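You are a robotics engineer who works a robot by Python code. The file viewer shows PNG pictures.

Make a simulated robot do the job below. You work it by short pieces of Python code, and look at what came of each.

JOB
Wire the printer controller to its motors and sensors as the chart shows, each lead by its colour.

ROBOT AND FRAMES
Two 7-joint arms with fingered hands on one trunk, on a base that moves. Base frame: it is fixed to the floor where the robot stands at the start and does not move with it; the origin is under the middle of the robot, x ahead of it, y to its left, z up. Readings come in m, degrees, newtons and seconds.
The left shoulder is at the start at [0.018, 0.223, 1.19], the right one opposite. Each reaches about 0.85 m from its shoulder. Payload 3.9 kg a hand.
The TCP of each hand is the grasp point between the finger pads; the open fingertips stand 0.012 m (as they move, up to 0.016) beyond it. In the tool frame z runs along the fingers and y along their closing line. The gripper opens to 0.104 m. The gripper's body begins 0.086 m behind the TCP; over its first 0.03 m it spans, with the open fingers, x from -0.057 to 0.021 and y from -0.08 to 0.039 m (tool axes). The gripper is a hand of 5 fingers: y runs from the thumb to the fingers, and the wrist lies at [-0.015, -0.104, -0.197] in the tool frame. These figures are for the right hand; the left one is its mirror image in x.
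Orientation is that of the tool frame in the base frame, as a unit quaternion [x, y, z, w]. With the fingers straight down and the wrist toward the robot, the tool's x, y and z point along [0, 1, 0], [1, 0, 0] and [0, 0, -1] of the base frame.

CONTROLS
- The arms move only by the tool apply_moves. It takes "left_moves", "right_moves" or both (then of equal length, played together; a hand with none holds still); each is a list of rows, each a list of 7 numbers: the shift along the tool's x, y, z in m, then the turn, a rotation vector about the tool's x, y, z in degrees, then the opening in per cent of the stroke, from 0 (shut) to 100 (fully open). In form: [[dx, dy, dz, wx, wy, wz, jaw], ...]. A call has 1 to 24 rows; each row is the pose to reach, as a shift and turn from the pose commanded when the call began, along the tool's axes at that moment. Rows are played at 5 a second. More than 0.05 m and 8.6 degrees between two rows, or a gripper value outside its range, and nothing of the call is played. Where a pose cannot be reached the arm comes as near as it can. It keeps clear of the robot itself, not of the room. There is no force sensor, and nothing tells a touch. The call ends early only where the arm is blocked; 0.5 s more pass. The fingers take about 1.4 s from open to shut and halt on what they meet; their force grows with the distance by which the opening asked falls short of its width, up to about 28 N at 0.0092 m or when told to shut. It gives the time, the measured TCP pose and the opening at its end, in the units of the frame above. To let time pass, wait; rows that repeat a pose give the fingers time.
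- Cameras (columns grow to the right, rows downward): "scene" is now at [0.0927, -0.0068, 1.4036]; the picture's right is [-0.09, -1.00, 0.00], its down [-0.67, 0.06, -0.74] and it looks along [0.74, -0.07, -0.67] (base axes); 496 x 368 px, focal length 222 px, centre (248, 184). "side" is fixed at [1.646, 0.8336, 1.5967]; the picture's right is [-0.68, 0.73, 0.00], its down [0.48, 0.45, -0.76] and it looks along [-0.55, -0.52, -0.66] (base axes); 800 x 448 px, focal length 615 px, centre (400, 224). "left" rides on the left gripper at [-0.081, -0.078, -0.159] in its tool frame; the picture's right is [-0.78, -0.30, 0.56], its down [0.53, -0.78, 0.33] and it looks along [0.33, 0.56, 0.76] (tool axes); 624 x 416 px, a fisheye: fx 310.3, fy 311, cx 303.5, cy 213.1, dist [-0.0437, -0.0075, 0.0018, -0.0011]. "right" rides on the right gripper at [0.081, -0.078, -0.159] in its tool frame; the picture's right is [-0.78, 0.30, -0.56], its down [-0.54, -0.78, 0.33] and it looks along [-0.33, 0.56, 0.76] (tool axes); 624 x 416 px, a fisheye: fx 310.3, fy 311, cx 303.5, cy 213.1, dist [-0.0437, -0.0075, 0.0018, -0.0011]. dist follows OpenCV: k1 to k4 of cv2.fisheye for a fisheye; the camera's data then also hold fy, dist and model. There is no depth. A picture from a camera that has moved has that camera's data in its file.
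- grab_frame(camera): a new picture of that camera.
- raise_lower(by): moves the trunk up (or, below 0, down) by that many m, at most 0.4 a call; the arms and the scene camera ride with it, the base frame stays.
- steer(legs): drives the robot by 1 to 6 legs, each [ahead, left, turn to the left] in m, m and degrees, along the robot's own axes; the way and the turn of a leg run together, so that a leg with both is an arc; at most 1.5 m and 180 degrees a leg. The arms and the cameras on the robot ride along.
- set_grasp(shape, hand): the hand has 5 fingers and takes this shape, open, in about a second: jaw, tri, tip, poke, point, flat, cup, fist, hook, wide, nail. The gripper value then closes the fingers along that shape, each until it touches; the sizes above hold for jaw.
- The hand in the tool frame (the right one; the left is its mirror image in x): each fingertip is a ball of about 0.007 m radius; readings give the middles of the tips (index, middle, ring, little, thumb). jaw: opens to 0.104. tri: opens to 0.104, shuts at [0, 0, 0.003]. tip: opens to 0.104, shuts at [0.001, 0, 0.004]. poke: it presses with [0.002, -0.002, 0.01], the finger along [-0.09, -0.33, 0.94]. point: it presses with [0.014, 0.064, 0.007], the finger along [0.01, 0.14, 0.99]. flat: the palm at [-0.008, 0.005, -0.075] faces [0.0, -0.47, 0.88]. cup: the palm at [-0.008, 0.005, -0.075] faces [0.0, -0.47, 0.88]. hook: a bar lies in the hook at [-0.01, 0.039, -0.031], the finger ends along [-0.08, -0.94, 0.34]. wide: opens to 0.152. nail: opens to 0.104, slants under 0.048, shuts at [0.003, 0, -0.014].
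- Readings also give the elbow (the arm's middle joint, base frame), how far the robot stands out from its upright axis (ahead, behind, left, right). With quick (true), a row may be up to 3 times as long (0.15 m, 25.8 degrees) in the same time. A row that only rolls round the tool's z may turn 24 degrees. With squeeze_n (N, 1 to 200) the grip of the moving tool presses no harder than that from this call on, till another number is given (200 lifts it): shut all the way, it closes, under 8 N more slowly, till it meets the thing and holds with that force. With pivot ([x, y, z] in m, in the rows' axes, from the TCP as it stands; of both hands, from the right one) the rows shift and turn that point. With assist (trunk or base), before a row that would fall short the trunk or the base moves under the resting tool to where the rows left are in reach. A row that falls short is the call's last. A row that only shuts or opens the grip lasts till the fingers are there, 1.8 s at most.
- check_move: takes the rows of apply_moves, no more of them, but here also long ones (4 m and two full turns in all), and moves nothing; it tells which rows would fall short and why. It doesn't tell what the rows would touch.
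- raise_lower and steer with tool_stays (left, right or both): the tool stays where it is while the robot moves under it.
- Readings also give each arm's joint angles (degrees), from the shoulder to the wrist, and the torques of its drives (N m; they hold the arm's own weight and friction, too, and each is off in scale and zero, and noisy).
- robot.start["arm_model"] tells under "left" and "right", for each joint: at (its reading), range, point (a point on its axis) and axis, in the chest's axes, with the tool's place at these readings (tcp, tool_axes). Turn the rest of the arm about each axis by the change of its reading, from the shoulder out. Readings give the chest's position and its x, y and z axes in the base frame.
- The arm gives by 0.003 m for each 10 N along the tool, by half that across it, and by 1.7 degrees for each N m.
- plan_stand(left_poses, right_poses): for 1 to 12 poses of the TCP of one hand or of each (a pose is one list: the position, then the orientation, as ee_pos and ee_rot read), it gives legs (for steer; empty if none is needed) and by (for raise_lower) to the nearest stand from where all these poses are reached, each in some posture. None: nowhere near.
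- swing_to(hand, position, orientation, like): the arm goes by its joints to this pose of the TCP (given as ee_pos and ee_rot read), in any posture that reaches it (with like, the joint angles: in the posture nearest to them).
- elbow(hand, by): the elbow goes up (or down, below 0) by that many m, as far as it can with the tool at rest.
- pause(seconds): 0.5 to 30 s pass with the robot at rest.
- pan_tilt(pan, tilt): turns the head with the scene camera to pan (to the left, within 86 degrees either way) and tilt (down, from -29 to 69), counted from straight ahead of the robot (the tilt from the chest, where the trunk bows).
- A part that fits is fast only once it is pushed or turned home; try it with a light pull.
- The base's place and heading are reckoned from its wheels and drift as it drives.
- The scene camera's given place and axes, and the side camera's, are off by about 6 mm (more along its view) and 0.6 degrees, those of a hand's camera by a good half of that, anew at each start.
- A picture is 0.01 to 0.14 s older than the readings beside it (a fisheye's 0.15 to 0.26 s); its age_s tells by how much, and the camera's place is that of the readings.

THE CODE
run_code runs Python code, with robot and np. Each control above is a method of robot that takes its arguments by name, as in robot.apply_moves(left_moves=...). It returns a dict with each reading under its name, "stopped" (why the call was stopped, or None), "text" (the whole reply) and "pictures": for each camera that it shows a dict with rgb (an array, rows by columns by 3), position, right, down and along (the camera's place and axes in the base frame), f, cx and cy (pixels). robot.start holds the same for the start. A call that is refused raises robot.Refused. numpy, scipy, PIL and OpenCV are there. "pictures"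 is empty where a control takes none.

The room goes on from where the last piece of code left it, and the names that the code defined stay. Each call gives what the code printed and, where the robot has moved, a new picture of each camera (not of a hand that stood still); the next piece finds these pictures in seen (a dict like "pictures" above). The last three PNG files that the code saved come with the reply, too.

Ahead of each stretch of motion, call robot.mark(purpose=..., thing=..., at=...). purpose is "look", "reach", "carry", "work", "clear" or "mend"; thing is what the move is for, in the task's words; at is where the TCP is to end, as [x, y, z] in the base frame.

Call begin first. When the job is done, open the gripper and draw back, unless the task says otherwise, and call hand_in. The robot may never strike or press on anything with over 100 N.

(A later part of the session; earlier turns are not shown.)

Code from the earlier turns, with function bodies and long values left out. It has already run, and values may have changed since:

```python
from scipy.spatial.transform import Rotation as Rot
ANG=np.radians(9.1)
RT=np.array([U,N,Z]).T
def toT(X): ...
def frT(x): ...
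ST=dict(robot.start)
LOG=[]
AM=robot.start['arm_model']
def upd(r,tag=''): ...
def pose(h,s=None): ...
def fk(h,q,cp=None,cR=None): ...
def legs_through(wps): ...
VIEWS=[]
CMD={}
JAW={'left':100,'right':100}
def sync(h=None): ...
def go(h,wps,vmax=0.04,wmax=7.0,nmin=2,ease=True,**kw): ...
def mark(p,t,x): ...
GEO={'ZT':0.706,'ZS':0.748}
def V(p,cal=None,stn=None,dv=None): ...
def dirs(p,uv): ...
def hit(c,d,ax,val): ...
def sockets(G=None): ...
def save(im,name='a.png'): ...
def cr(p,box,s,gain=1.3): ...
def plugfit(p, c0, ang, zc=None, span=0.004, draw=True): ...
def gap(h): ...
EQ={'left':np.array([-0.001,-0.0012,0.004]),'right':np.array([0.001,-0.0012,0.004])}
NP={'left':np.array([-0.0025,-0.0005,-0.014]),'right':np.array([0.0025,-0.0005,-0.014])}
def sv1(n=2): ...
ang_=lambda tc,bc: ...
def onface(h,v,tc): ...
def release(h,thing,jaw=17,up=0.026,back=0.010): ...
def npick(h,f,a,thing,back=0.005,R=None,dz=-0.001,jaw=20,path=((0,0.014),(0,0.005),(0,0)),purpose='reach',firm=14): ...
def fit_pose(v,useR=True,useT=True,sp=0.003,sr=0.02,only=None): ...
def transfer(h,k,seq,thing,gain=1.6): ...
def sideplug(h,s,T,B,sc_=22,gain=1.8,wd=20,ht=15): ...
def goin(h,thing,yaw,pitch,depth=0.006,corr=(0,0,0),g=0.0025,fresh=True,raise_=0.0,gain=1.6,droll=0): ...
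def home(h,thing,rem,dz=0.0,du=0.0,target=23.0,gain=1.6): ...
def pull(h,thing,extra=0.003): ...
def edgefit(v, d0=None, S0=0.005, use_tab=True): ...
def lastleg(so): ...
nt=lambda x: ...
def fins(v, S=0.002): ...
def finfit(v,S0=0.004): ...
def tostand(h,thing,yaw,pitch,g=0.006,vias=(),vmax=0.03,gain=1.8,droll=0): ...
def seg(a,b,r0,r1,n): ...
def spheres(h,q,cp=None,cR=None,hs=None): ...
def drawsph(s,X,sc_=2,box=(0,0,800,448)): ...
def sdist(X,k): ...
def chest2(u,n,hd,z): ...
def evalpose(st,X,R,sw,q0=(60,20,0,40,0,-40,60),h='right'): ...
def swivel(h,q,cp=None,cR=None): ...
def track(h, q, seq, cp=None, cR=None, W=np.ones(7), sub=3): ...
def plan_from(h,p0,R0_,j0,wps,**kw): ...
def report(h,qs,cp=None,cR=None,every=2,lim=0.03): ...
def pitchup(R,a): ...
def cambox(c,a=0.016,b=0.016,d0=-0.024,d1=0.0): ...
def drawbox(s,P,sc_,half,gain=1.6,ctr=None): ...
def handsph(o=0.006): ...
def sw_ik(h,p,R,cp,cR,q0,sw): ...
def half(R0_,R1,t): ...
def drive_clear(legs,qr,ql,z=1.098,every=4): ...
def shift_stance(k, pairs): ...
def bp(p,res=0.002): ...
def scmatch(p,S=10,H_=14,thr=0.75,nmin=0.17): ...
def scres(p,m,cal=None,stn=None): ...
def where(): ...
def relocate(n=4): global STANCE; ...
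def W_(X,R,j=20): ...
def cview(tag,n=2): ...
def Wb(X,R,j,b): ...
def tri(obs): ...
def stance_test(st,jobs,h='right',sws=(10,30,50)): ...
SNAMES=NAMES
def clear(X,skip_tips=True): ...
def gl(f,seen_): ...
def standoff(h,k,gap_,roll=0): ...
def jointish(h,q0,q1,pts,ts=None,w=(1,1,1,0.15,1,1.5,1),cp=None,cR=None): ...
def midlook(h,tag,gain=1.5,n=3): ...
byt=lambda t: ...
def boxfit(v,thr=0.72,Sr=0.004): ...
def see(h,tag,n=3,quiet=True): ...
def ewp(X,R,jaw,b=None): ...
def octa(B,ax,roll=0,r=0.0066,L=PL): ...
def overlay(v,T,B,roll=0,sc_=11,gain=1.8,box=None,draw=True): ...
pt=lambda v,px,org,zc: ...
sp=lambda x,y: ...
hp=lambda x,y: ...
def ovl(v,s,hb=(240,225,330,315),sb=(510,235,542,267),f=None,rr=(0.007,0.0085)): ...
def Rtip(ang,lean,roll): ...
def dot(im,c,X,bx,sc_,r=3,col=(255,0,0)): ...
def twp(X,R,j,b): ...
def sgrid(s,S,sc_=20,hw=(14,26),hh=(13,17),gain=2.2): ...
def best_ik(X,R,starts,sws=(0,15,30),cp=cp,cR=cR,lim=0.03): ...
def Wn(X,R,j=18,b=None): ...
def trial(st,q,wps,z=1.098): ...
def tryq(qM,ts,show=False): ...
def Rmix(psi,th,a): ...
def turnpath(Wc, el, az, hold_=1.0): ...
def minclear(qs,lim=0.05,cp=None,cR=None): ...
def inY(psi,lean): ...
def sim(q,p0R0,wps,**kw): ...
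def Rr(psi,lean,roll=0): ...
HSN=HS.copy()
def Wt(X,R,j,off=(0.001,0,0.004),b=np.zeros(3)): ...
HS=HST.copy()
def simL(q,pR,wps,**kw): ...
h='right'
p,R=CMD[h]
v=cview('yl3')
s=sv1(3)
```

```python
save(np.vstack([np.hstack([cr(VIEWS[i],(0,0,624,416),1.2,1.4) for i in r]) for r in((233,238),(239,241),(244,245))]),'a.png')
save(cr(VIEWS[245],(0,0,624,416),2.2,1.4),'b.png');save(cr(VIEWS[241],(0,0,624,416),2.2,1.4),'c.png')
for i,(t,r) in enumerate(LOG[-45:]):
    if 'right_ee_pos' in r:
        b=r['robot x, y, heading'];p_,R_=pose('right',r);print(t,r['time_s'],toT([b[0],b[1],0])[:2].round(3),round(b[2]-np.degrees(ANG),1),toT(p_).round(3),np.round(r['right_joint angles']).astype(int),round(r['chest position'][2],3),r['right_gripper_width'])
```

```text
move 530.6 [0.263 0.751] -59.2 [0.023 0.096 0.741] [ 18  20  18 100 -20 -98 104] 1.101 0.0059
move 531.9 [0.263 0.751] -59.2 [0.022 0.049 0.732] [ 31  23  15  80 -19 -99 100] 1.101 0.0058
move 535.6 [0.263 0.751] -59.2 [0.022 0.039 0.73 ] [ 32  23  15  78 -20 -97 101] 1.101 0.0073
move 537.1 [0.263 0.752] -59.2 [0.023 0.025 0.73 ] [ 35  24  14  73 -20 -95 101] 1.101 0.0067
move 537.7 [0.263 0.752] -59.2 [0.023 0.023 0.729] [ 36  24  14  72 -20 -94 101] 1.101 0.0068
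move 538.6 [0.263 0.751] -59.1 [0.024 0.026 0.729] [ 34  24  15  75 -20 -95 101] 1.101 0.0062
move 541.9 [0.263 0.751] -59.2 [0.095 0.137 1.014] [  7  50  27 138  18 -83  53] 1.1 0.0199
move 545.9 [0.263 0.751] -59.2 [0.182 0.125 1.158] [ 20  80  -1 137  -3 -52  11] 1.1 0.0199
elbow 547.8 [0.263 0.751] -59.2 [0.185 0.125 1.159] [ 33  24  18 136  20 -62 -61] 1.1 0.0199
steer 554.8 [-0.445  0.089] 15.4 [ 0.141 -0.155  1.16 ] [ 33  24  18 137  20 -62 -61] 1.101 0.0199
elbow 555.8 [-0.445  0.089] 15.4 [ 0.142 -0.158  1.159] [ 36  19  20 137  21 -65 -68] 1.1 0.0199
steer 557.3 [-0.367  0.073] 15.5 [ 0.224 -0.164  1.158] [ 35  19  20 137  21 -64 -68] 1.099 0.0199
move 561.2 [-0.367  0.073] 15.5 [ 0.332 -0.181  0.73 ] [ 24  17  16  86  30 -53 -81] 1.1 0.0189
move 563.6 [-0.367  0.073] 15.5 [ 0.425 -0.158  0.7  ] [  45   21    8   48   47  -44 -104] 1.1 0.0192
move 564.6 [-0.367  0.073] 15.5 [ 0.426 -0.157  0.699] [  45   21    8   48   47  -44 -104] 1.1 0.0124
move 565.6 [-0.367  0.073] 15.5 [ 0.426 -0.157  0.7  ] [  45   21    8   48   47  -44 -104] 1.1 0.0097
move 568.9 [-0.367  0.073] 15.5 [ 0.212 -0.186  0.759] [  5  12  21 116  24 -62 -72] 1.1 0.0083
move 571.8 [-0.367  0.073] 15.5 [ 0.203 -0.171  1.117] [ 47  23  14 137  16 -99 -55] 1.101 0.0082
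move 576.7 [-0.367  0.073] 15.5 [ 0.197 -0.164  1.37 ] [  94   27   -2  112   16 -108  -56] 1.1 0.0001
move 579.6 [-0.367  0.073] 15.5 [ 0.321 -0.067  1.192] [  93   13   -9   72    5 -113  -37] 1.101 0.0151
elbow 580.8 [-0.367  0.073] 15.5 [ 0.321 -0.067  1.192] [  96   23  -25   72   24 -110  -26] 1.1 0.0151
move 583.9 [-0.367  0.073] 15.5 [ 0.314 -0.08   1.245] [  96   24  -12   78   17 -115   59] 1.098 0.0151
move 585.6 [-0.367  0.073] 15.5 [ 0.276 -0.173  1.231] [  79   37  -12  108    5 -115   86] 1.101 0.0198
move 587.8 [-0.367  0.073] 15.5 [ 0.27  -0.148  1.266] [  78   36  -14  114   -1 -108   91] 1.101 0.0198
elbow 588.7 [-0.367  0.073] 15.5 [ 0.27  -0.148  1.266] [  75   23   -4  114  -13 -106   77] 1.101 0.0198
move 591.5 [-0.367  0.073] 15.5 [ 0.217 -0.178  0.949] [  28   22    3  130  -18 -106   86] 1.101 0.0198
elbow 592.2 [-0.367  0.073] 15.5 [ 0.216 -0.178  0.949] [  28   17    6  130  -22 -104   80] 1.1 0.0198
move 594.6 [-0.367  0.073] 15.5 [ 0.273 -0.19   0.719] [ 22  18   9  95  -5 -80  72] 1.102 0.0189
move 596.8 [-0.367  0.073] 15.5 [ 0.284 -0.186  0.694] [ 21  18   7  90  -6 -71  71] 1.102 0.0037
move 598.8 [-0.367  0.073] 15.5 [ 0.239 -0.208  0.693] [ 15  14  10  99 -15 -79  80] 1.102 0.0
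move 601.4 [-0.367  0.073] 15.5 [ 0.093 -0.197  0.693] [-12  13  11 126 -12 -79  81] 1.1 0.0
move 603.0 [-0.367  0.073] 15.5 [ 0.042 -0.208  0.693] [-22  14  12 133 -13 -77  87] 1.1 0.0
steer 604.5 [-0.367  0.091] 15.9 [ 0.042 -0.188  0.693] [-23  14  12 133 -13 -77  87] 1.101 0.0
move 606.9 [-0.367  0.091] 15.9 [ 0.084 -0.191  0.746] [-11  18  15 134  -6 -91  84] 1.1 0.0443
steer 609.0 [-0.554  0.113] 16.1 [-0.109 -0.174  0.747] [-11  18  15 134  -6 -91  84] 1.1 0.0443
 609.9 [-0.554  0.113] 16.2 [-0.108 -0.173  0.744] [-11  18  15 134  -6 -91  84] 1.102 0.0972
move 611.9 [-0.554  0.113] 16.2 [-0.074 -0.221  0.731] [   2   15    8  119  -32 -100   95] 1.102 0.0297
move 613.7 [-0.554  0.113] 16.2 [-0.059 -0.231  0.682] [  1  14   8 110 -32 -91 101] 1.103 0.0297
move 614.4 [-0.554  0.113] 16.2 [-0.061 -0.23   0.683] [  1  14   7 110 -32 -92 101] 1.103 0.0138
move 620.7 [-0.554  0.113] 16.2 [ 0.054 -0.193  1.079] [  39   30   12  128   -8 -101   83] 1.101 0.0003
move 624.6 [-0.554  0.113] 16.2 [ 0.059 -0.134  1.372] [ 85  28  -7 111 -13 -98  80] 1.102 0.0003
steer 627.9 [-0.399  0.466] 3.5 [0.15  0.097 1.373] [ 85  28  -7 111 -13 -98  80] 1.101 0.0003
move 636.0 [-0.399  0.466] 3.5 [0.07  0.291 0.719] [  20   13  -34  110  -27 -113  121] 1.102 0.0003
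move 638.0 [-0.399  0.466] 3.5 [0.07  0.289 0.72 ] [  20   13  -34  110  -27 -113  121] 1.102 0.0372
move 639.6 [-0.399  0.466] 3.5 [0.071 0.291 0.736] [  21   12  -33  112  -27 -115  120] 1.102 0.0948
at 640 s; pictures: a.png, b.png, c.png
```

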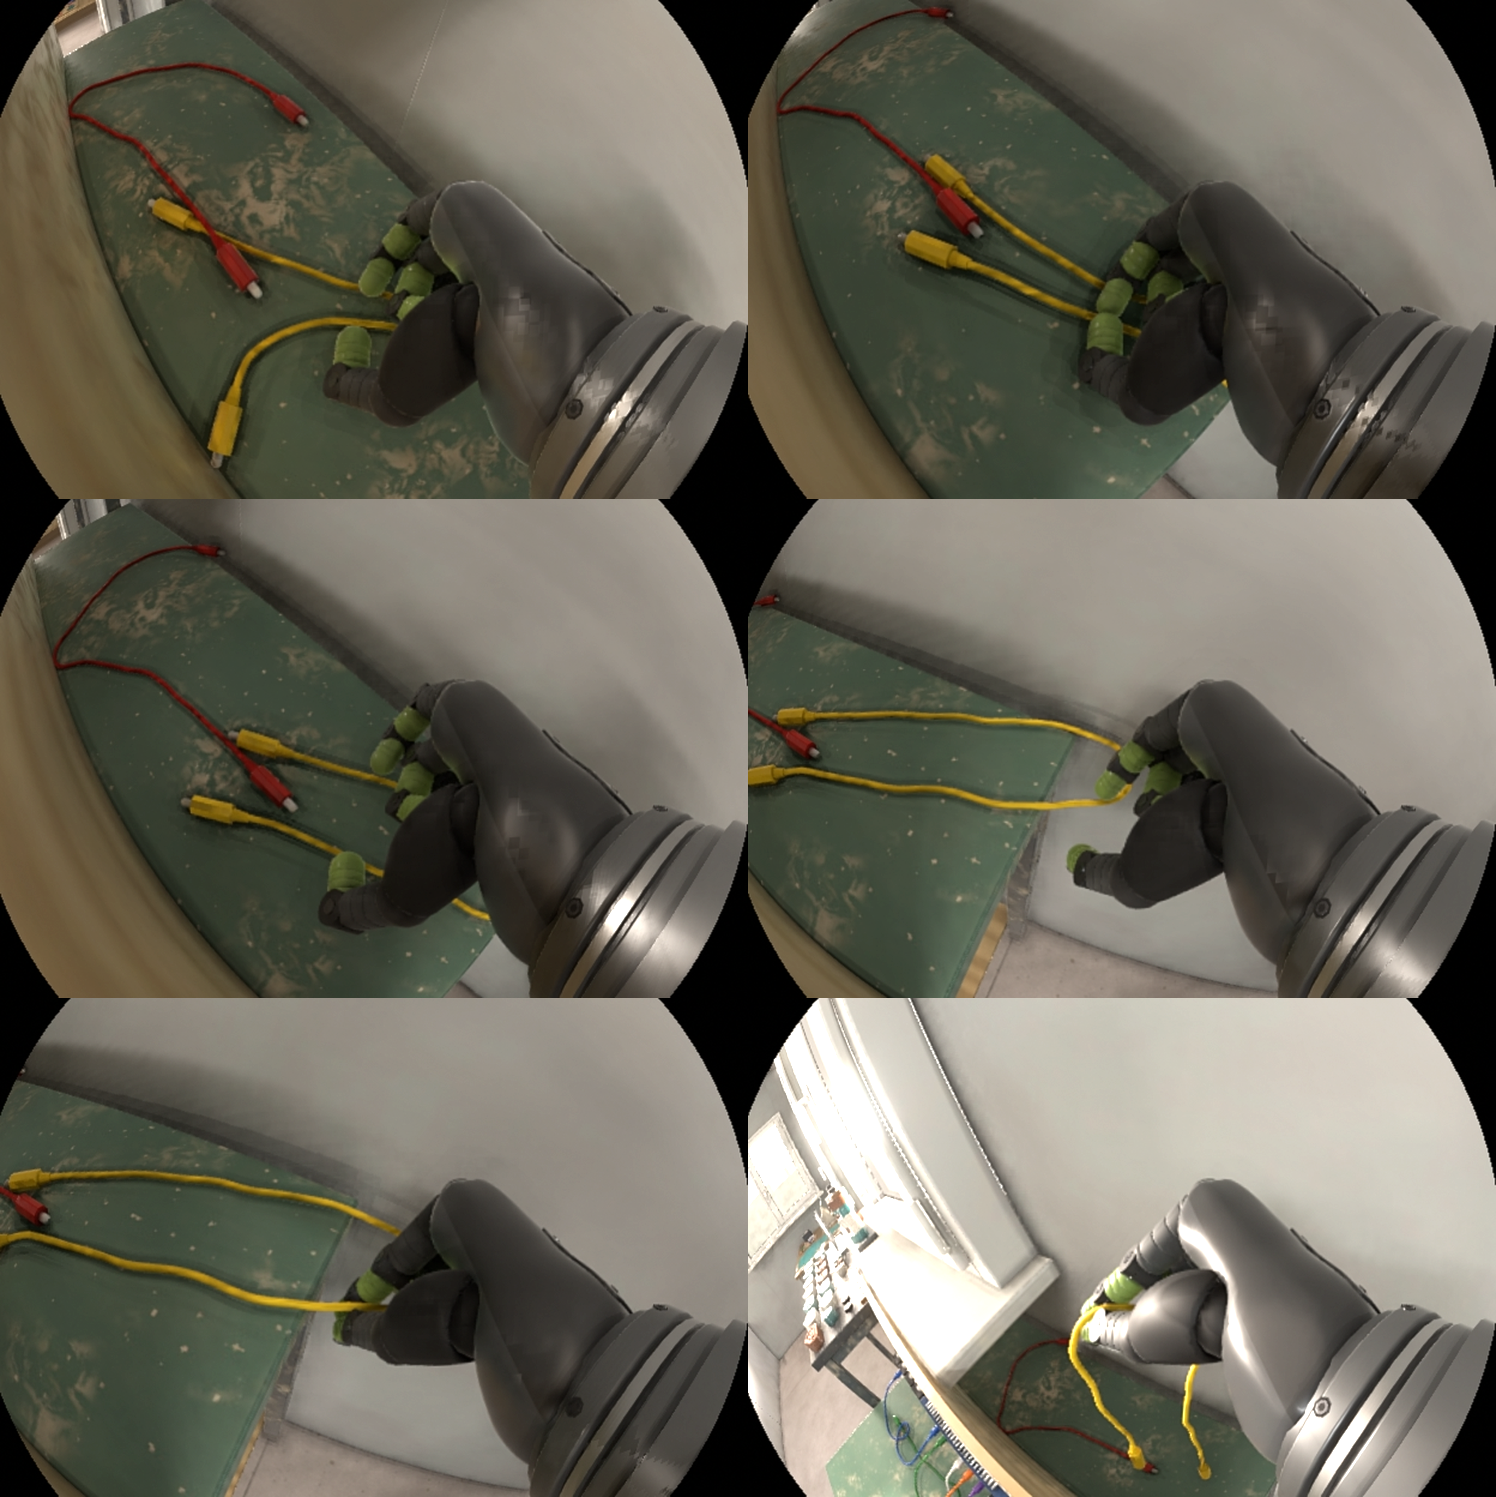

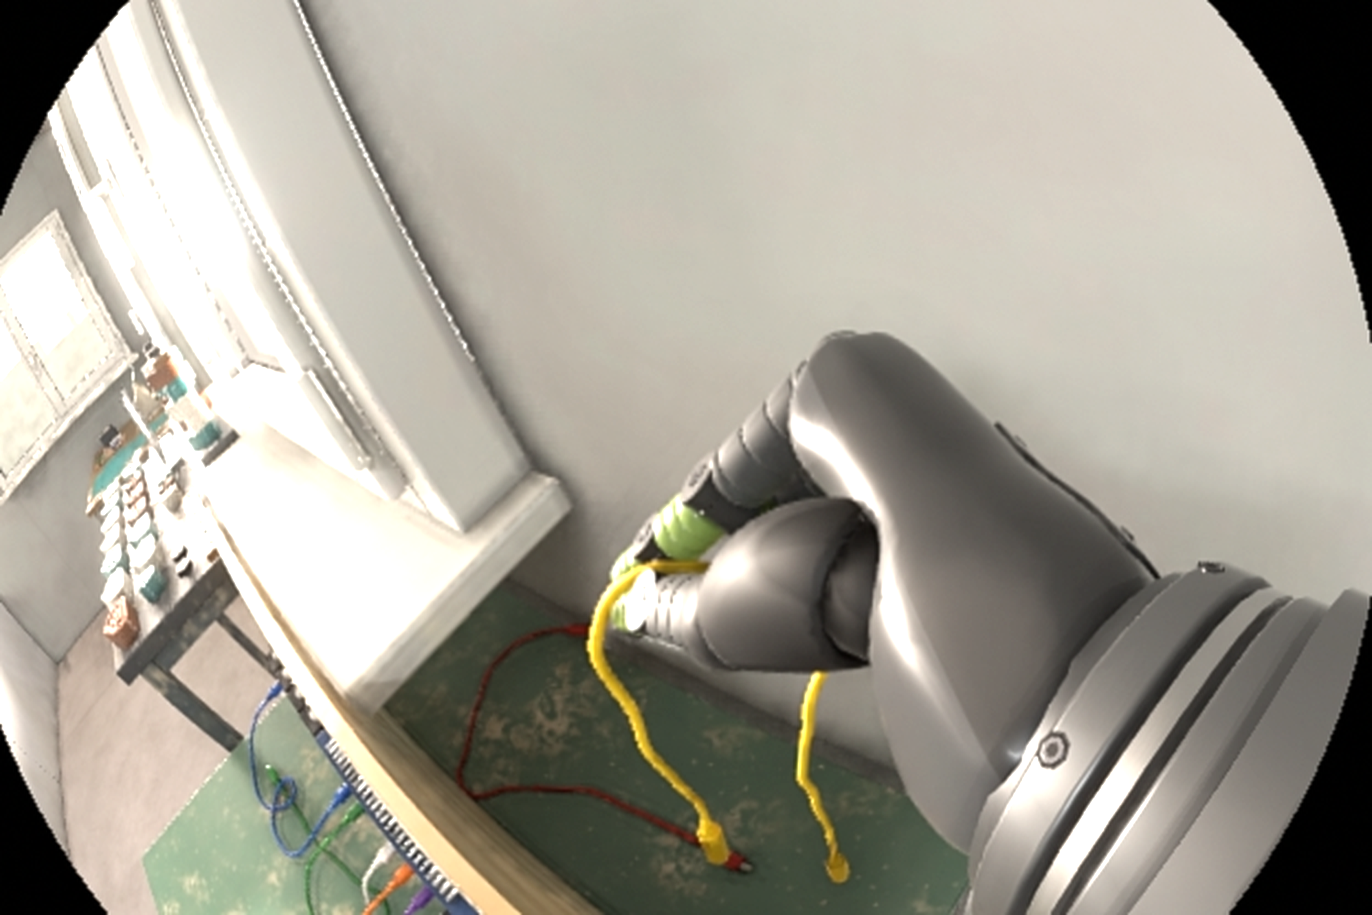

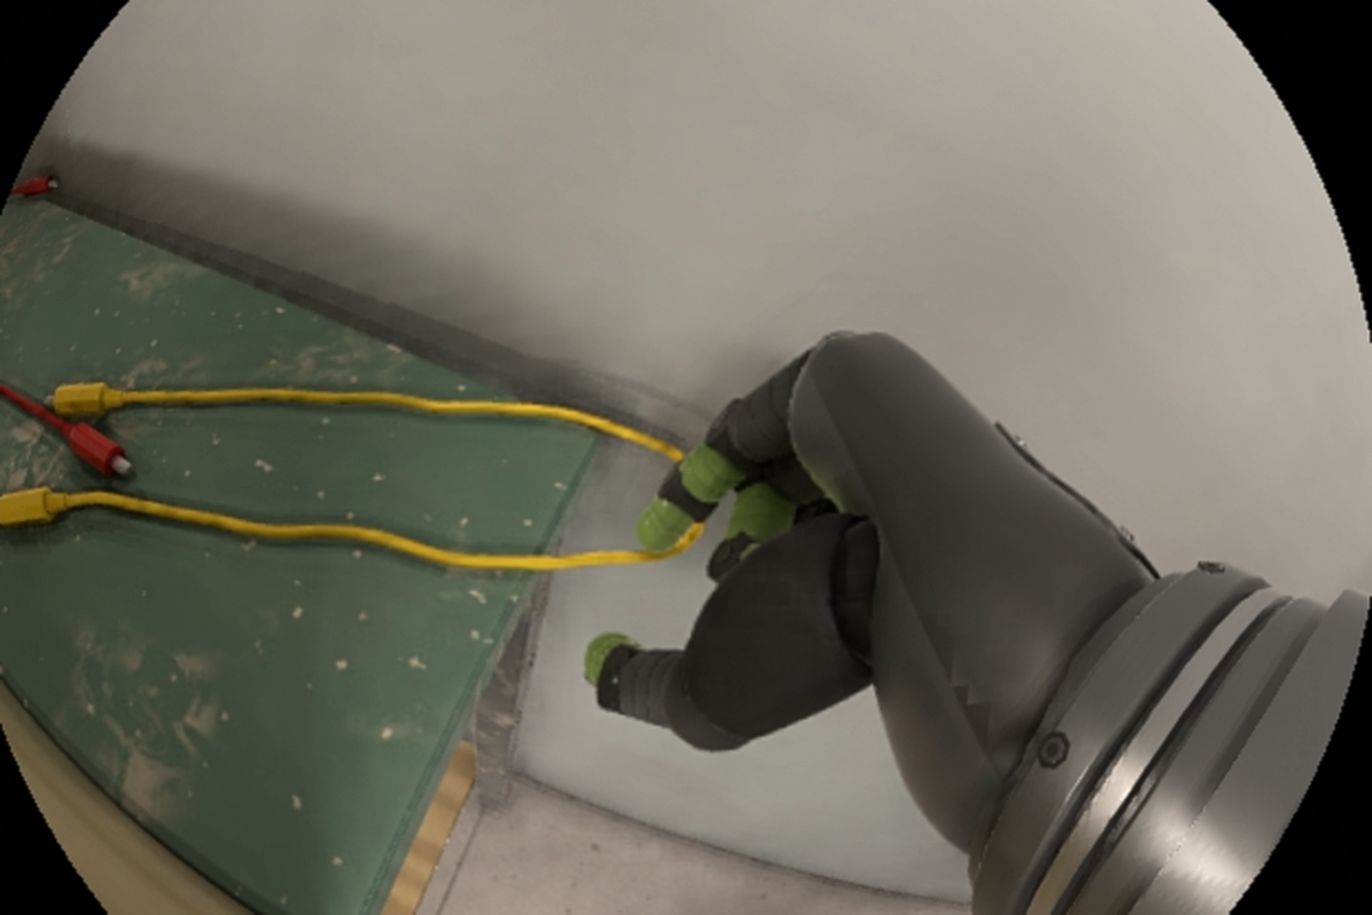

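```python
last=None
for i,(t,r) in enumerate(LOG):
    for hh in('right','left'):
        if hh+'_fingertips' in r:
            T_=np.array(r[hh+'_fingertips']);k=(hh,tuple((T_[1:4,2]>-0.03).astype(int)))
            if k[1]!=(0,0,0) and hh=='right': print(i,t,r['time_s'],k,r[hh+'_gripper_width'],T_.round(4).tolist())
print(SNAMES);print(HS.round(3));print(HSN.round(3)[:20]);print(AM['right']['range']);print(LOG[-1][1]['text'])
```

```text
0 steer1 1.9 ('right', (np.int64(1), np.int64(1), np.int64(1))) 0.1035 [[0.0063, 0.0579, 0.0022], [-0.0108, 0.0589, 0.004], [-0.0294, 0.0587, 0.0008], [-0.0431, 0.0572, -0.0195], [0.0005, -0.0589, 0.0023]]
['ua0', 'ua1', 'ua2', 'ua3', 'ua4', 'ua5', 'fa0', 'fa1', 'fa2', 'fa3', 'fa4', 'wrist', 'idx', 'idx', 'idx', 'idx', 'idx', 'fing', 'fing', 'fing', 'fing', 'fing', 'fing', 'fing', 'fing', 'fing', 'thumb', 'thumb', 'thumb', 'thumb', 'thumb', 'palm', 'palm', 'palm', 'palm', 'cam', 'cam', 'cam']
[[ 0.001  0.007  0.005  0.008]
 [ 0.003  0.023 -0.016  0.009]
 [ 0.004  0.04  -0.042  0.01 ]
 [ 0.004  0.036 -0.068  0.012]
 [ 0.004  0.025 -0.09   0.014]
 [-0.014  0.012 -0.04   0.009]
 [-0.014  0.035 -0.052  0.01 ]
 [-0.014  0.025 -0.085  0.012]
 [-0.031  0.012 -0.043  0.009]
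 [-0.031  0.035 -0.055  0.01 ]
 [-0.031  0.025 -0.088  0.012]
 [-0.046  0.012 -0.048  0.009]
 [-0.046  0.035 -0.06   0.01 ]
 [-0.046  0.025 -0.093  0.012]
 [ 0.    -0.007  0.005  0.009]
 [ 0.008 -0.02  -0.014  0.009]
 [ 0.006 -0.044 -0.04   0.011]
 [ 0.002 -0.048 -0.075  0.016]
 [ 0.    -0.048 -0.105  0.02 ]
 [-0.017 -0.012 -0.103  0.04 ]
 [-0.016 -0.036 -0.126  0.039]
 [-0.016 -0.061 -0.149  0.037]
 [-0.015 -0.085 -0.172  0.036]
 [ 0.085 -0.085 -0.168  0.018]
 [ 0.058 -0.088 -0.174  0.013]
 [ 0.03  -0.09  -0.18   0.008]]
[[ 0.003  0.017 -0.014  0.008]
 [ 0.004  0.033 -0.026  0.009]
 [ 0.004  0.045 -0.05   0.01 ]
 [ 0.004  0.035 -0.07   0.012]
 [ 0.004  0.025 -0.09   0.014]
 [-0.014  0.012 -0.04   0.009]
 [-0.014  0.035 -0.052  0.01 ]
 [-0.014  0.025 -0.085  0.012]
 [-0.031  0.012 -0.043  0.009]
 [-0.031  0.035 -0.055  0.01 ]
 [-0.031  0.025 -0.088  0.012]
 [-0.046  0.012 -0.048  0.009]
 [-0.046  0.035 -0.06   0.01 ]
 [-0.046  0.025 -0.093  0.012]
 [ 0.002 -0.018 -0.015  0.008]
 [ 0.002 -0.041 -0.018  0.009]
 [ 0.003 -0.047 -0.045  0.011]
 [ 0.002 -0.048 -0.075  0.016]
 [ 0.    -0.048 -0.105  0.02 ]
 [-0.017 -0.012 -0.103  0.04 ]]
[[-66.0, 170.0], [-23.0, 147.0], [-147.0, 147.0], [2.0, 144.0], [-164.0, 164.0], [-115.0, 115.0], [-172.0, 172.0]]
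time_s: 639.6
left_ee_pos: [0.4229, 0.8861, 0.8336]
left_ee_rot: [0.044, 0.983, -0.01, 0.179]
left_gripper_width: 0.0223
left_shape: nail
left_fingertips: [[-0.0017, 0.018, -0.0136], [0.0093, -0.0042, -0.0471], [0.0243, -0.0068, -0.055], [0.0375, -0.0085, -0.0625], [-0.0017, -0.0192, -0.0156]]
left_joint angles: [8.9, 6.8, 6.1, 143.4, -24.2, -114.1, 61.8]
left_joint torques: [6.05, 1.67, 0.9, 4.98, -0.29, 0.67, -0.21]
left_elbow: [0.1443, 0.7663, 0.7759]
right_ee_pos: [0.5984, 0.3623, 0.7363]
right_ee_rot: [0.97, 0.059, 0.233, -0.033]
right_gripper_width: 0.0948
right_shape: tip
right_fingertips: [[-0.001, 0.0559, 0.0023], [-0.0076, -0.0026, -0.0473], [-0.0256, -0.0075, -0.0566], [-0.0351, -0.0081, -0.0621], [0.0008, -0.0551, 0.0021]]
right_joint angles: [21.0, 12.5, -33.3, 112.0, -27.3, -115.0, 119.5]
right_joint torques: [8.13, -0.67, 2.29, 5.37, -0.76, 0.01, -0.11]
right_elbow: [0.2947, 0.238, 0.793]
right joints allow a turn about the tool's z of: [20.0, -180.0]
trunk travel left (down, up): [-0.218, 0.174]
robot x, y, heading: [0.1141, 0.4929, 8.8]
stands out: [0.472, 0.408, 0.4, 0.352]
chest position: [0.1142, 0.4956, 1.102]
chest axes: [[0.982, 0.1543, -0.1088], [-0.1552, 0.9879, -0.0003], [0.1075, 0.0172, 0.9941]]
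head pan, tilt: [-38.0, 42.0]
at 640 s; pictures: none, as the robot has not moved
```

```python
HS=HSN.copy()
q0=np.array(ST['right_joint angles']);print('sw now',swivel(h,q0))
wpsT=[(frT([0.065,0.275,0.80]),Rr(-88,38,3),70),(frT([0.02,0.17,0.85]),Rr(-85,38,5),40),(frT([-0.04,0.085,0.85]),Rr(-83,35,5),26)]
s,qs=sim(q0,pose(h),wpsT)
qT=qs[-1];ql=np.array(ST['left_joint angles'])
report(h,qs,every=3)
legs=legs_through([(-0.555,0.118,16)]);print(legs)
for sw in(8,15,22):
    q_,e=sw_ik(h,*fk(h,qT)[:2],None,None,qT,sw);print(sw,q_.round(),e,drive_clear(legs,q_,ql))
    cp,cR=chest2(-0.555,0.118,16,1.1);p_,R_,pts=fk(h,q_,cp,cR);print(toT(p_).round(3),toT(pts[3]).round(3))
c=V(VIEWS[245]);print(hit(c,dirs(VIEWS[245],np.array([[742/2.2,863/2.2],[700/2.2,843/2.2]])),2,GEO['ZT']+0.006))
c=V(VIEWS[244]);print(hit(c,dirs(VIEWS[244],np.array([[42/1.2,(1217-998)/1.2],[20/1.2,(1201-998)/1.2]])),2,GEO['ZT']+0.006))
```

```text
sw now 21.16582401499427
  rows 10 sw [21, 24, 33, 41] 41 {} q4max 144.0 q6 -115.0 -104.0 end [ -13.   33.   20.  144.    5. -104.  103.]
  0 [0.07 0.29 0.75] [21, 13, -34, 114, -29, -115, 120] sw 21 el [-0.24  0.19  0.79] {}
  3 [0.06 0.25 0.84] [18, 19, -26, 132, -27, -115, 114] sw 24 el [-0.25  0.16  0.8 ] {}
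  6 [0.   0.14 0.84] [3, 30, -1, 144, -9, -112, 108] sw 33 el [-0.33  0.09  0.81] {}
  9 [-0.04  0.07  0.82] [-13, 33, 20, 144, 5, -104, 103] sw 41 el [-0.4   0.06  0.83] {}
[[-0.21321538784138308, -0.31710542391552227, 12.504011206652564]]
8 [   1.    5.   29.  144.  -10. -103.   70.] 2.1789792192805635e-08 {('right', 'board'): (0.033, 'idx', np.float64(-0.46), np.float64(0.36)), ('right', 'boxes'): (0.038, 'idx', np.float64(-0.42), np.float64(0.42)), ('right', 'wall'): (0.053, 'fing', np.float64(-0.55), np.float64(0.15))}
[-0.119 -0.196  0.821] [-0.457 -0.126  0.77 ]
15 [  -2.   11.   27.  144.   -7. -104.   77.] 3.273558502048246e-06 {('right', 'board'): (0.033, 'idx', np.float64(-0.46), np.float64(0.36)), ('right', 'boxes'): (0.038, 'idx', np.float64(-0.42), np.float64(0.42)), ('right', 'wall'): (0.053, 'fing', np.float64(-0.55), np.float64(0.15))}
[-0.119 -0.196  0.821] [-0.464 -0.16   0.776]
22 [  -5.   17.   25.  144.   -4. -104.   84.] 1.4679532811534557e-06 {('right', 'board'): (0.033, 'idx', np.float64(-0.46), np.float64(0.36)), ('right', 'boxes'): (0.038, 'idx', np.float64(-0.42), np.float64(0.42)), ('right', 'wall'): (0.053, 'fing', np.float64(-0.55), np.float64(0.15))}
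[-0.119 -0.196  0.821] [-0.469 -0.194  0.787]
[[ 0.1243 -0.1767  0.7048]
 [ 0.1645 -0.1731  0.7048]]
[[ 0.1221 -0.177   0.7048]
 [ 0.1541 -0.1759  0.7048]]
at 640 s; pictures: none, as the robot has not moved
```

```python
wpsT=[(frT([0.06,0.265,0.775]),Rr(-88,33,3),70),(frT([0.0,0.16,0.785]),Rr(-85,33,5),40),(frT([-0.05,0.08,0.775]),Rr(-83,30,5),26)]
s,qs=sim(q0,pose(h),wpsT)
qT=qs[-1];report(h,qs,every=3)
for sw in(8,15,22):
    q_,e=sw_ik(h,*fk(h,qT)[:2],None,None,qT,sw);print(sw,q_.round(),e,drive_clear(legs,q_,ql,every=2))
    cp,cR=chest2(-0.555,0.118,16,1.1);p_,R_,pts=fk(h,q_,cp,cR);print(toT(p_).round(3),toT(pts[3]).round(3))
print(NP,EQ)
```

```text
rows 9 sw [21, 29, 48] 55 {} q4max 141.0 q6 -115.0 -93.0 end [-23.  40.  12. 141.   2. -93. 115.]
  0 [0.07 0.29 0.75] [21, 13, -33, 115, -28, -115, 120] sw 21 el [-0.24  0.19  0.79] {}
  3 [0.03 0.2  0.78] [9, 25, -21, 133, -20, -113, 117] sw 29 el [-0.3   0.12  0.8 ] {}
  6 [-0.03  0.11  0.78] [-14, 38, 3, 141, -3, -99, 117] sw 48 el [-0.4   0.04  0.85] {}
  8 [-0.05  0.08  0.78] [-23, 40, 12, 141, 2, -93, 115] sw 55 el [-0.44  0.03  0.87] {}
8 [ -8.  -0.  28. 141. -10. -89.  70.] 2.708944180085382e-12 {('right', 'table'): (0.075, 'idx', np.float64(-0.4), np.float64(0.46)), ('right', 'board'): (0.045, 'idx', np.float64(-0.46), np.float64(0.36)), ('right', 'boxes'): (0.035, 'idx', np.float64(-0.42), np.float64(0.42)), ('right', 'wall'): (0.047, 'fing', np.float64(-0.55), np.float64(0.13))}
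[-0.131 -0.184  0.771] [-0.516 -0.109  0.774]
15 [-11.   5.  25. 141.  -9. -91.  77.] 1.9984014443252818e-13 {('right', 'table'): (0.075, 'idx', np.float64(-0.4), np.float64(0.46)), ('right', 'board'): (0.045, 'idx', np.float64(-0.46), np.float64(0.36)), ('right', 'boxes'): (0.035, 'idx', np.float64(-0.42), np.float64(0.42)), ('right', 'wall'): (0.047, 'fing', np.float64(-0.55), np.float64(0.13))}
[-0.131 -0.184  0.771] [-0.521 -0.143  0.78 ]
22 [-14.  11.  22. 141.  -7. -91.  83.] 4.440892098500626e-14 {('right', 'table'): (0.075, 'idx', np.float64(-0.4), np.float64(0.46)), ('right', 'board'): (0.045, 'idx', np.float64(-0.46), np.float64(0.36)), ('right', 'boxes'): (0.035, 'idx', np.float64(-0.42), np.float64(0.42)), ('right', 'wall'): (0.047, 'fing', np.float64(-0.55), np.float64(0.13))}
[-0.131 -0.184  0.771] [-0.523 -0.178  0.789]
{'left': array([-0.0025, -0.0005, -0.014 ]), 'right': array([ 0.0025, -0.0005, -0.014 ])} {'left': array([-0.001 , -0.0012,  0.004 ]), 'right': array([ 0.001 , -0.0012,  0.004 ])}
at 640 s; pictures: none, as the robot has not moved
```

```python
qT,e=sw_ik(h,frT([-0.045,0.085,0.785]),Rr(-80,30,5),None,None,qT,15);print(qT.round())
for t in np.linspace(0,1,9):
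    q_=q0*(1-t)+qT*t;p_,R_,pts=fk(h,q_);print(toT(p_).round(3),round(swivel(h,q_)),minclear([q_],0.06))
w_=[(*fk(h,q0*(1-t)+qT*t)[:2],40) for t in(0.25,0.5,0.75,1)]
s,qs=sim(q0,pose(h),w_)
```

```text
[-10.   6.  25. 142.  -6. -92.  74.]
[0.071 0.288 0.736] 21 {}
[0.065 0.275 0.735] 17 {}
[0.057 0.258 0.737] 14 {}
[0.047 0.235 0.739] 12 {}
[0.035 0.209 0.744] 11 {}
[0.02  0.18  0.751] 10 {}
[0.002 0.149 0.759] 11 {}
[-0.02   0.117  0.771] 12 {'boxes': (0.053, 'idx', 0)}
[-0.045  0.085  0.785] 15 {'boxes': (0.044, 'idx', 0)}
  rows 9 sw [21, 30, 46] 52 {} q4max 142.0 q6 -115.0 -93.0 end [-22.  38.  14. 142.   4. -93. 109.]
at 640 s; pictures: none, as the robot has not moved
```

```python
mark('clear','yellow lead',frT([0.06,0.265,0.785]))
upd(robot.set_grasp(shape='nail',hand='right'),'shape');JAW[h]=100
go(h,[(frT([0.062,0.27,0.785]),Rr(-86,38,3),24)],nmin=5)
mark('reach','red lead',frT([0.13,-0.177,0.73]))
r=upd(robot.swing_to(hand='right',position=frT([-0.045,0.085,0.785]).tolist(),orientation=Rot.from_matrix(Rr(-80,30,5)).as_quat().tolist(),like=qT.tolist()),'swing');print(r['stopped'],r['time_s'])
CMD[h]=(frT([-0.045,0.085,0.785]),Rr(-80,30,5))
q=np.array(ST['right_joint angles']);print(q,swivel(h,q),toT(pose(h)[0]),ST['chest position'])
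legs=legs_through([(-0.555,0.118,16)]);print(drive_clear(legs,q,np.array(ST['left_joint angles']),every=2))
cp,cR=chest2(-0.555,0.118,16,1.1);p_,R_,pts=fk(h,q,cp,cR);print(toT(p_).round(3),toT(pts[3]).round(3))
```

```text
right T [0.0611 0.2704 0.7852] err mm [-0.9  0.4  0.2] deg 0.2 w 0.0383 t 642.0
None 645.0
[-14.8  19.1  20.3 142.1  -1.7 -93.3  88.3] 30.114258515658523 [-0.0446  0.0848  0.785 ] [0.1137, 0.496, 1.1015]
{('right', 'table'): (0.085, 'idx', np.float64(-0.4), np.float64(0.46)), ('right', 'board'): (0.039, 'idx', np.float64(-0.47), np.float64(0.34)), ('right', 'boxes'): (0.029, 'idx', np.float64(-0.42), np.float64(0.42)), ('right', 'wall'): (0.028, 'ua5', np.float64(-0.55), np.float64(0.13))}
[-0.126 -0.178  0.782] [-0.512 -0.219  0.802]
at 645 s; pictures: scene, right, side
```

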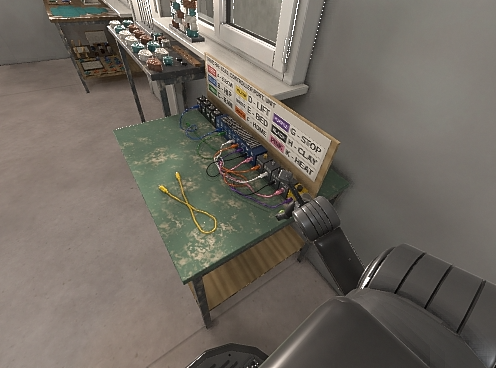

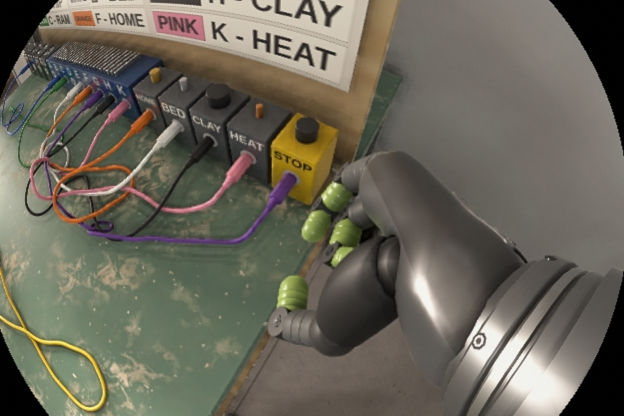

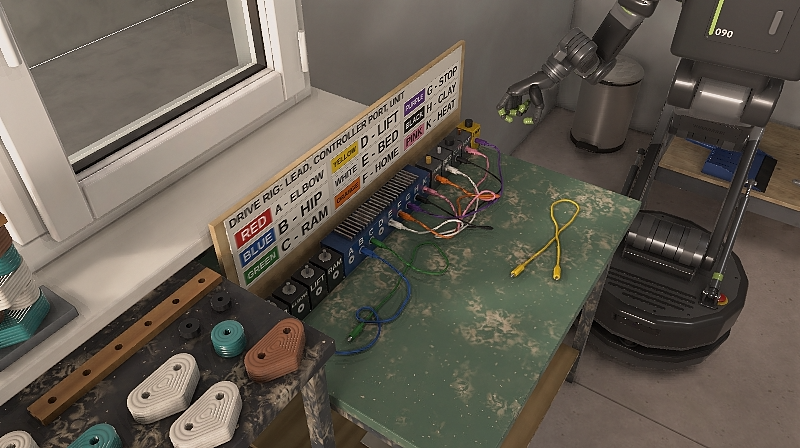

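```python
v=cview('trav');c=V(v);im=cr(v,(0,0,624,416),2,1.2).copy()
for X in list(sockets().values())+[[-0.036,-0.062,z] for z in(0.7,0.75,0.8,0.85,0.9)]+[[-0.042,n,GEO['ZT']] for n in(0,0.05,0.1,0.15,-0.28)]: dot(im,c,np.array(X),(0,0,624,416),2,3,(255,0,0))
save(im,'a.png')
r=upd(robot.elbow(hand='right',by=-0.018),'elbow');q=np.array(ST['right_joint angles']);print(r['stopped'],q,swivel(h,q))
print(drive_clear(legs,q,np.array(ST['left_joint angles']),every=2))
```

```text
None [-12.5  13.1  22.7 142.2  -3.7 -92.9  81.3] 23.14279376107987
{('right', 'table'): (0.085, 'idx', np.float64(-0.4), np.float64(0.46)), ('right', 'board'): (0.039, 'idx', np.float64(-0.47), np.float64(0.34)), ('right', 'boxes'): (0.029, 'idx', np.float64(-0.42), np.float64(0.42)), ('right', 'wall'): (0.048, 'fing', np.float64(-0.55), np.float64(0.13))}
at 646 s; pictures: scene, side, a.png
```

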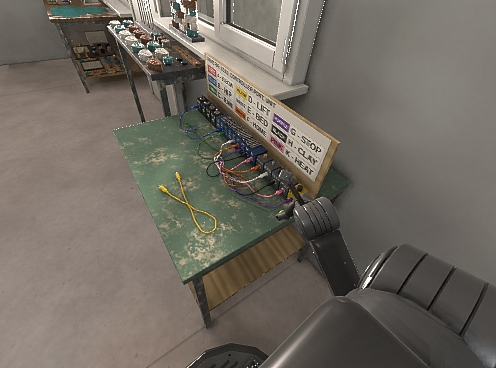

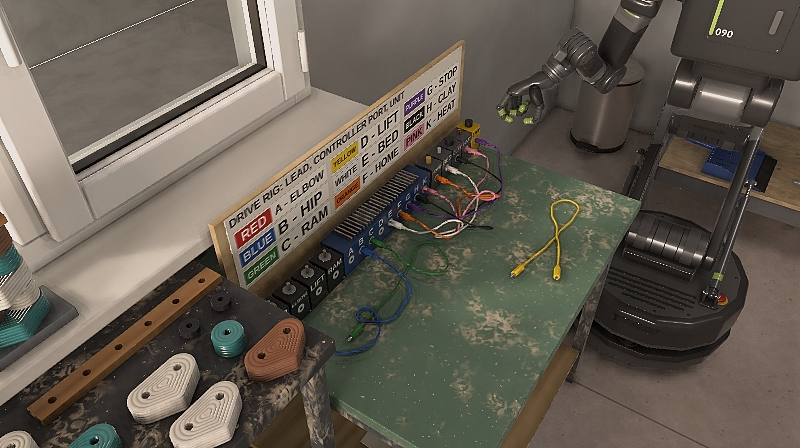

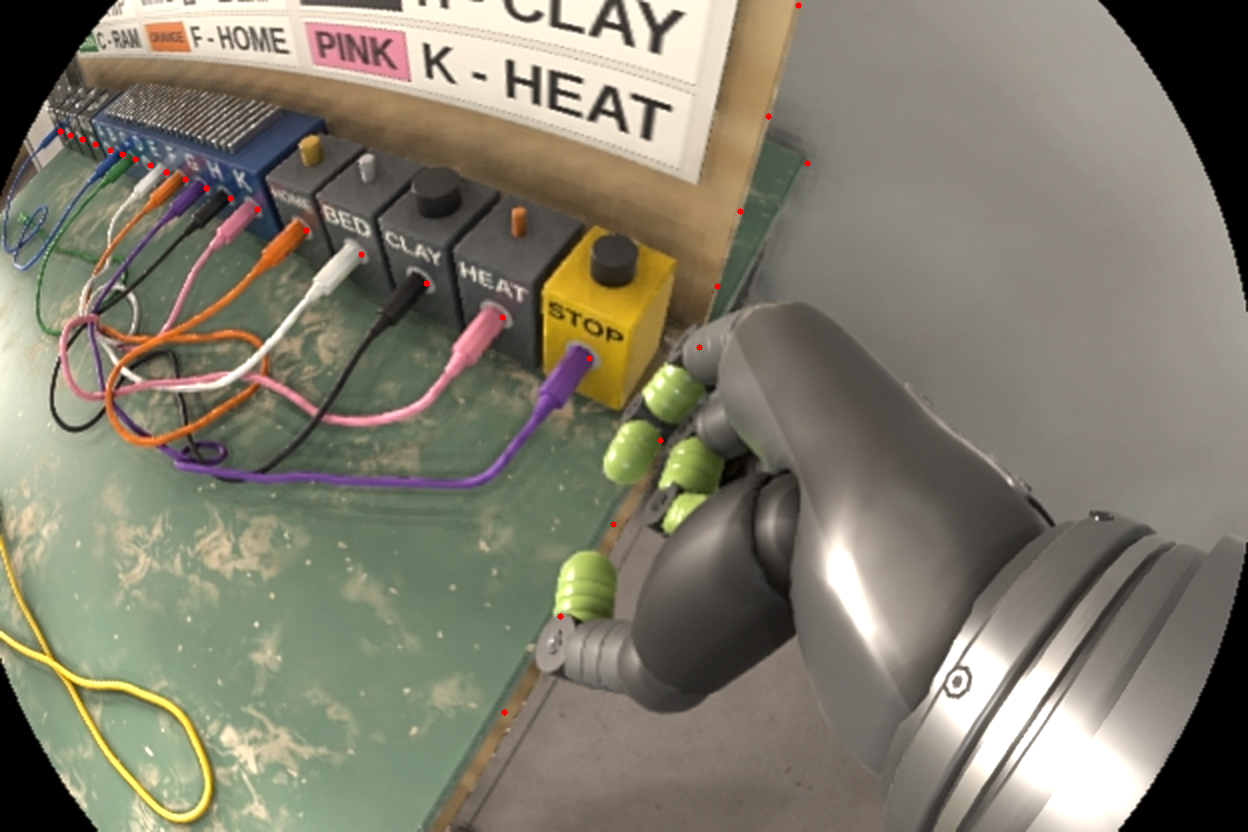

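```python
legs=legs_through([(-0.555,0.124,16)])
r=upd(robot.steer(legs=legs),'steer');print(r['stopped'],r['time_s'])
sc=relocate();sync();q=np.array(ST['right_joint angles']);print(toT(CMD[h][0]),q,swivel(h,q),minclear([q],0.08))
v=cview('mouth',3);c=V(v);im=cr(v,(0,0,624,416),2,1.5).copy()
for X in [[-0.036,-0.078,z] for z in(0.7,0.75,0.8,0.85,0.9)]+[[-0.042,n,GEO['ZT']] for n in(-0.1,-0.15,-0.2,-0.25,-0.283)]+[[0.123,-0.177,0.705]]+[[u,-0.079,GEO['ZT']] for u in(0,0.1,0.2,0.3)]+[[u,-0.283,GEO['ZT']] for u in(0,0.1,0.2,0.3)]: dot(im,c,np.array(X),(0,0,624,416),2,2,(255,255,0))
save(im,'a.png')
```

```text
None 648.7
stance 11 (np.float64(-0.556), np.float64(0.126), np.float64(16.0)) 124 0.43
[-0.1289 -0.1769  0.785 ] [-12.6  13.1  22.7 142.2  -3.6 -92.9  81.4] 23.177311140101708 {'wall': (0.042, 'fing', 0)}
at 649 s; pictures: scene, right, left, side, a.png
```

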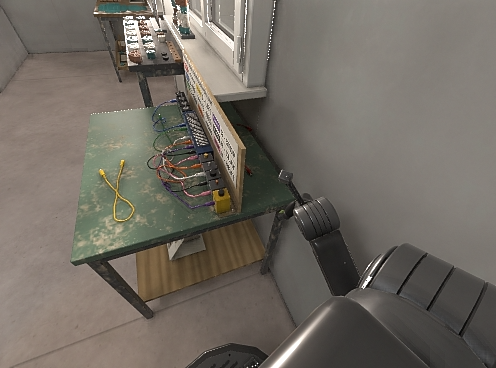

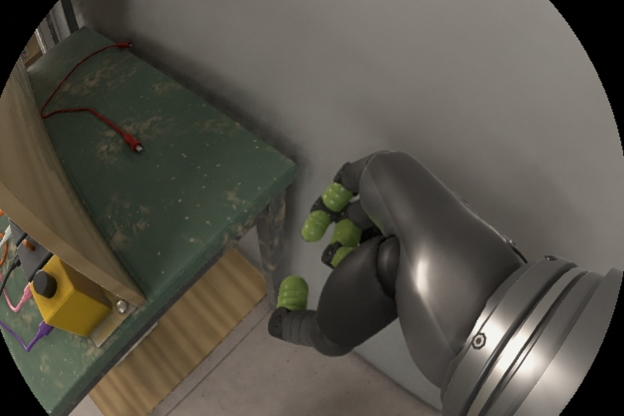

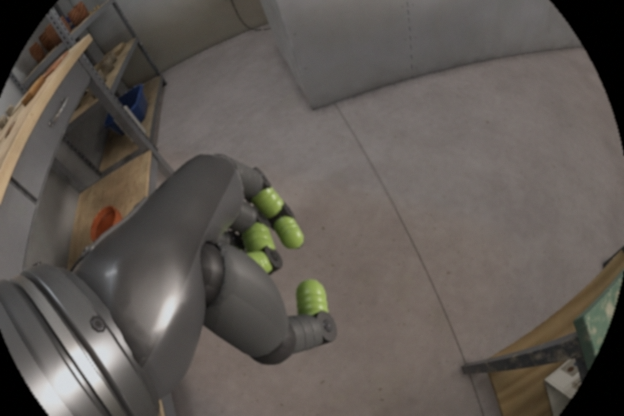

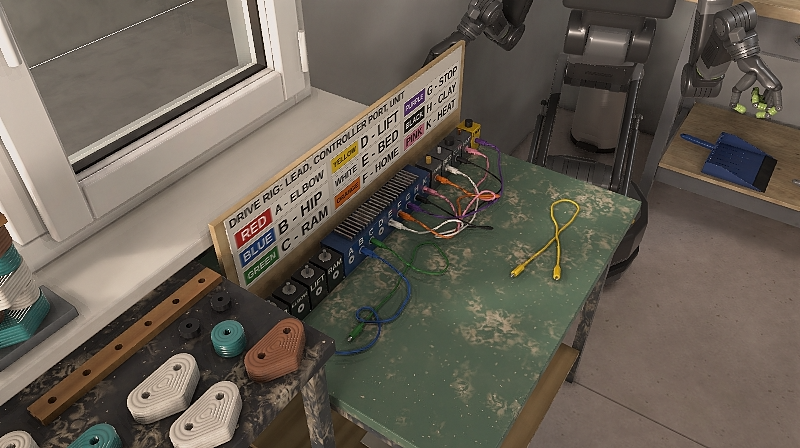

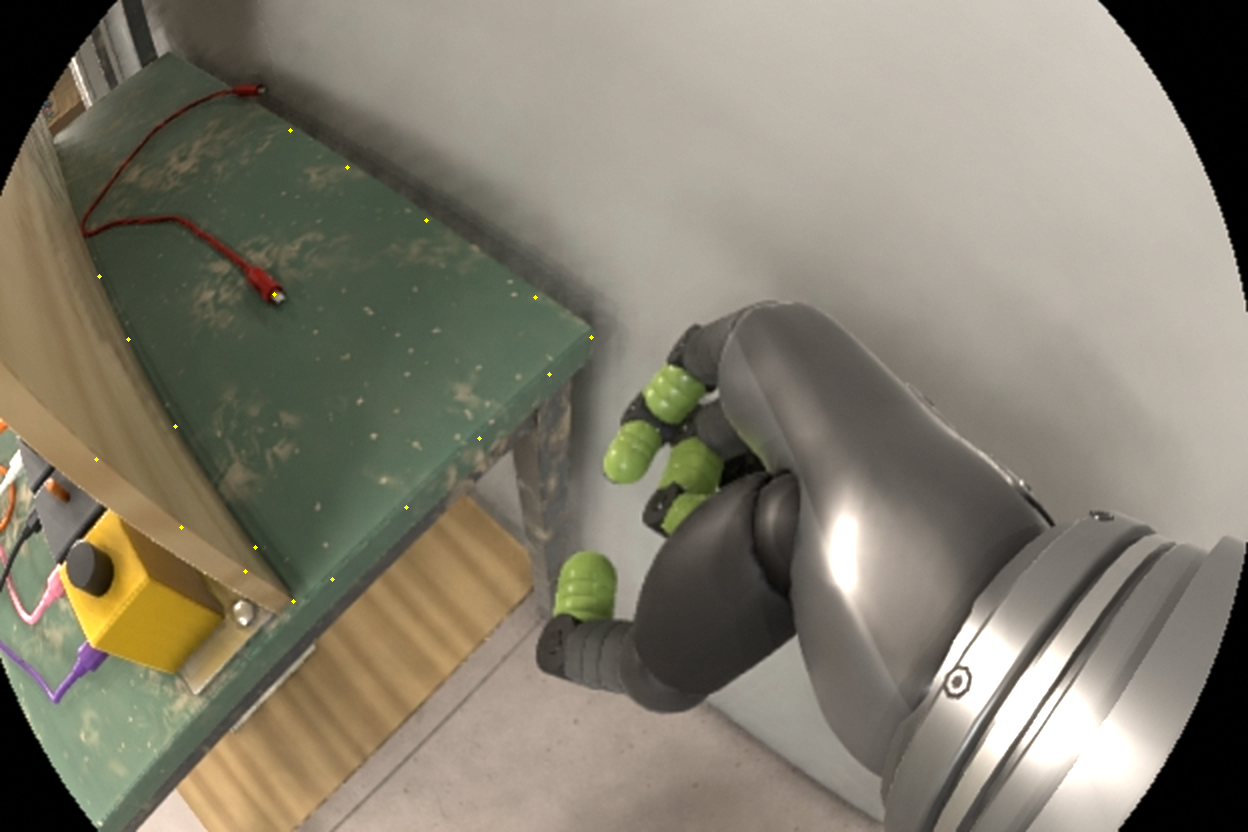

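```python
f=plugfit(v,(0.135,-0.176),183,span=0.008);save(f[2],'b.png');C=f[0]
for psi,lean,roll in((-60,24,2),(-65,28,3),(-70,28,5),(-65,30,5),(-70,30,6),(-75,30,8)):
    R=Rr(psi,lean,roll);X=np.r_[C[:2],GEO['ZT']+0.0055]
    for sw in(15,):
        q_,e=sw_ik(h,frT(X)-R@NP[h],R,None,None,(20,15,10,90,-10,-80,80),sw);S_=spheres(h,q_);d=sdist(S_,'board')
        print(psi,lean,roll,q_.round(),round(e,3),'el',toT(fk(h,q_)[2][3]).round(3),[(SNAMES[i],round(d[i],3)) for i in np.argsort(d)[:3]],clear(S_)['wall'])
```

```text
plug [ 0.1374 -0.1766  0.7048] pin 182.7 score 0.49
-60 24 2 [ 30.  19.   9.  75. -10. -68.  74.] 0.0 el [-0.29  -0.148  0.823] [('cam', np.float64(0.006)), ('wrist', np.float64(0.009)), ('fa4', np.float64(0.016))] (0.043, 'fing')
-65 28 3 [ 29.  18.   8.  76. -11. -67.  81.] 0.0 el [-0.295 -0.147  0.82 ] [('wrist', np.float64(0.005)), ('cam', np.float64(0.012)), ('fa4', np.float64(0.013))] (0.045, 'fing')
-70 28 5 [ 30.  18.   7.  75. -13. -70.  87.] 0.0 el [-0.288 -0.145  0.823] [('wrist', np.float64(-0.001)), ('fa4', np.float64(0.007)), ('cam', np.float64(0.016))] (0.049, 'fing')
-65 30 5 [ 28.  19.   9.  77.  -9. -66.  82.] 0.0 el [-0.297 -0.15   0.819] [('wrist', np.float64(0.012)), ('fa4', np.float64(0.02)), ('cam', np.float64(0.02))] (0.043, 'fing')
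-70 30 6 [ 29.  18.   8.  76. -11. -69.  88.] 0.0 el [-0.293 -0.146  0.821] [('wrist', np.float64(0.003)), ('fa4', np.float64(0.011)), ('cam', np.float64(0.021))] (0.048, 'fing')
-75 30 8 [ 31.  18.   7.  75. -12. -72.  93.] 0.0 el [-0.286 -0.144  0.824] [('wrist', np.float64(-0.003)), ('fa4', np.float64(0.006)), ('palm', np.float64(0.023))] (0.053, 'fing')
at 649 s; pictures: b.png
```

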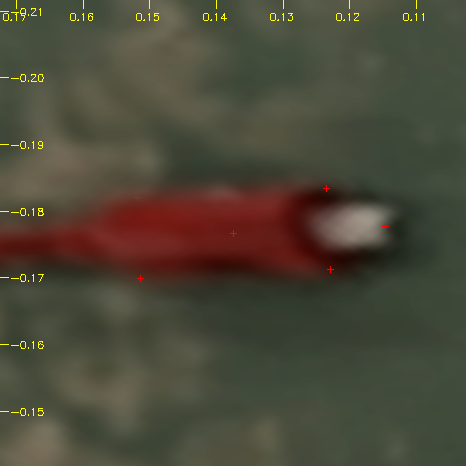

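```python
RA=Rr(-62,30,4);bch=np.array([-0.0008,-0.0015,0])
wps=[Wn([-0.03,-0.19,0.77],Rr(-68,30,4),24,bch),Wn([0.07,-0.188,0.75],RA,24,bch),Wn([0.130,-0.183,0.73],RA,24,bch)]
s,qs=sim(q,CMD[h],wps);report(h,qs,every=2)
s2,qs2=sim(qs[-1],s[-1][:2],[Wn([0.137,-0.178,0.7045],RA,24,bch)]);report(h,qs2[-1:])
```

```text
rows 9 sw [22, 20, 20] 18 {'wall': (0.031, 'fing', 5), 'board': (0.021, 'wrist', 9)} q4max 139.0 q6 -92.0 -69.0 end [ 27.  22.   9.  82.  -5. -69.  79.]
  0 [-0.11 -0.18  0.78] [-10, 14, 21, 139, -5, -92, 82] sw 22 el [-0.5  -0.18  0.79] {}
  2 [-0.05 -0.18  0.76] [-1, 16, 18, 126, -6, -89, 82] sw 21 el [-0.45 -0.18  0.79] {}
  4 [ 0.03 -0.19  0.75] [10, 20, 15, 110, -4, -82, 80] sw 21 el [-0.39 -0.18  0.79] {}
  6 [ 0.1  -0.18  0.73] [21, 22, 11, 92, -3, -74, 78] sw 20 el [-0.33 -0.18  0.81] {'board': (0.025, 'wrist')}
  8 [ 0.13 -0.18  0.72] [27, 22, 9, 82, -5, -69, 79] sw 18 el [-0.3  -0.17  0.82] {'board': (0.021, 'wrist')}
  rows 3 sw [18] 18 {'board': (0.016, 'wrist', 3), 'table': (0.021, 'fing', 3)} q4max 81.0 q6 -68.0 -64.0 end [ 27.  21.   8.  77.  -6. -64.  80.]
  0 [ 0.14 -0.17  0.69] [27, 21, 8, 77, -6, -64, 80] sw 18 el [-0.3  -0.16  0.82] {'table': (0.021, 'fing'), 'board': (0.016, 'wrist')}
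at 649 s; pictures: none, as the robot has not moved
```

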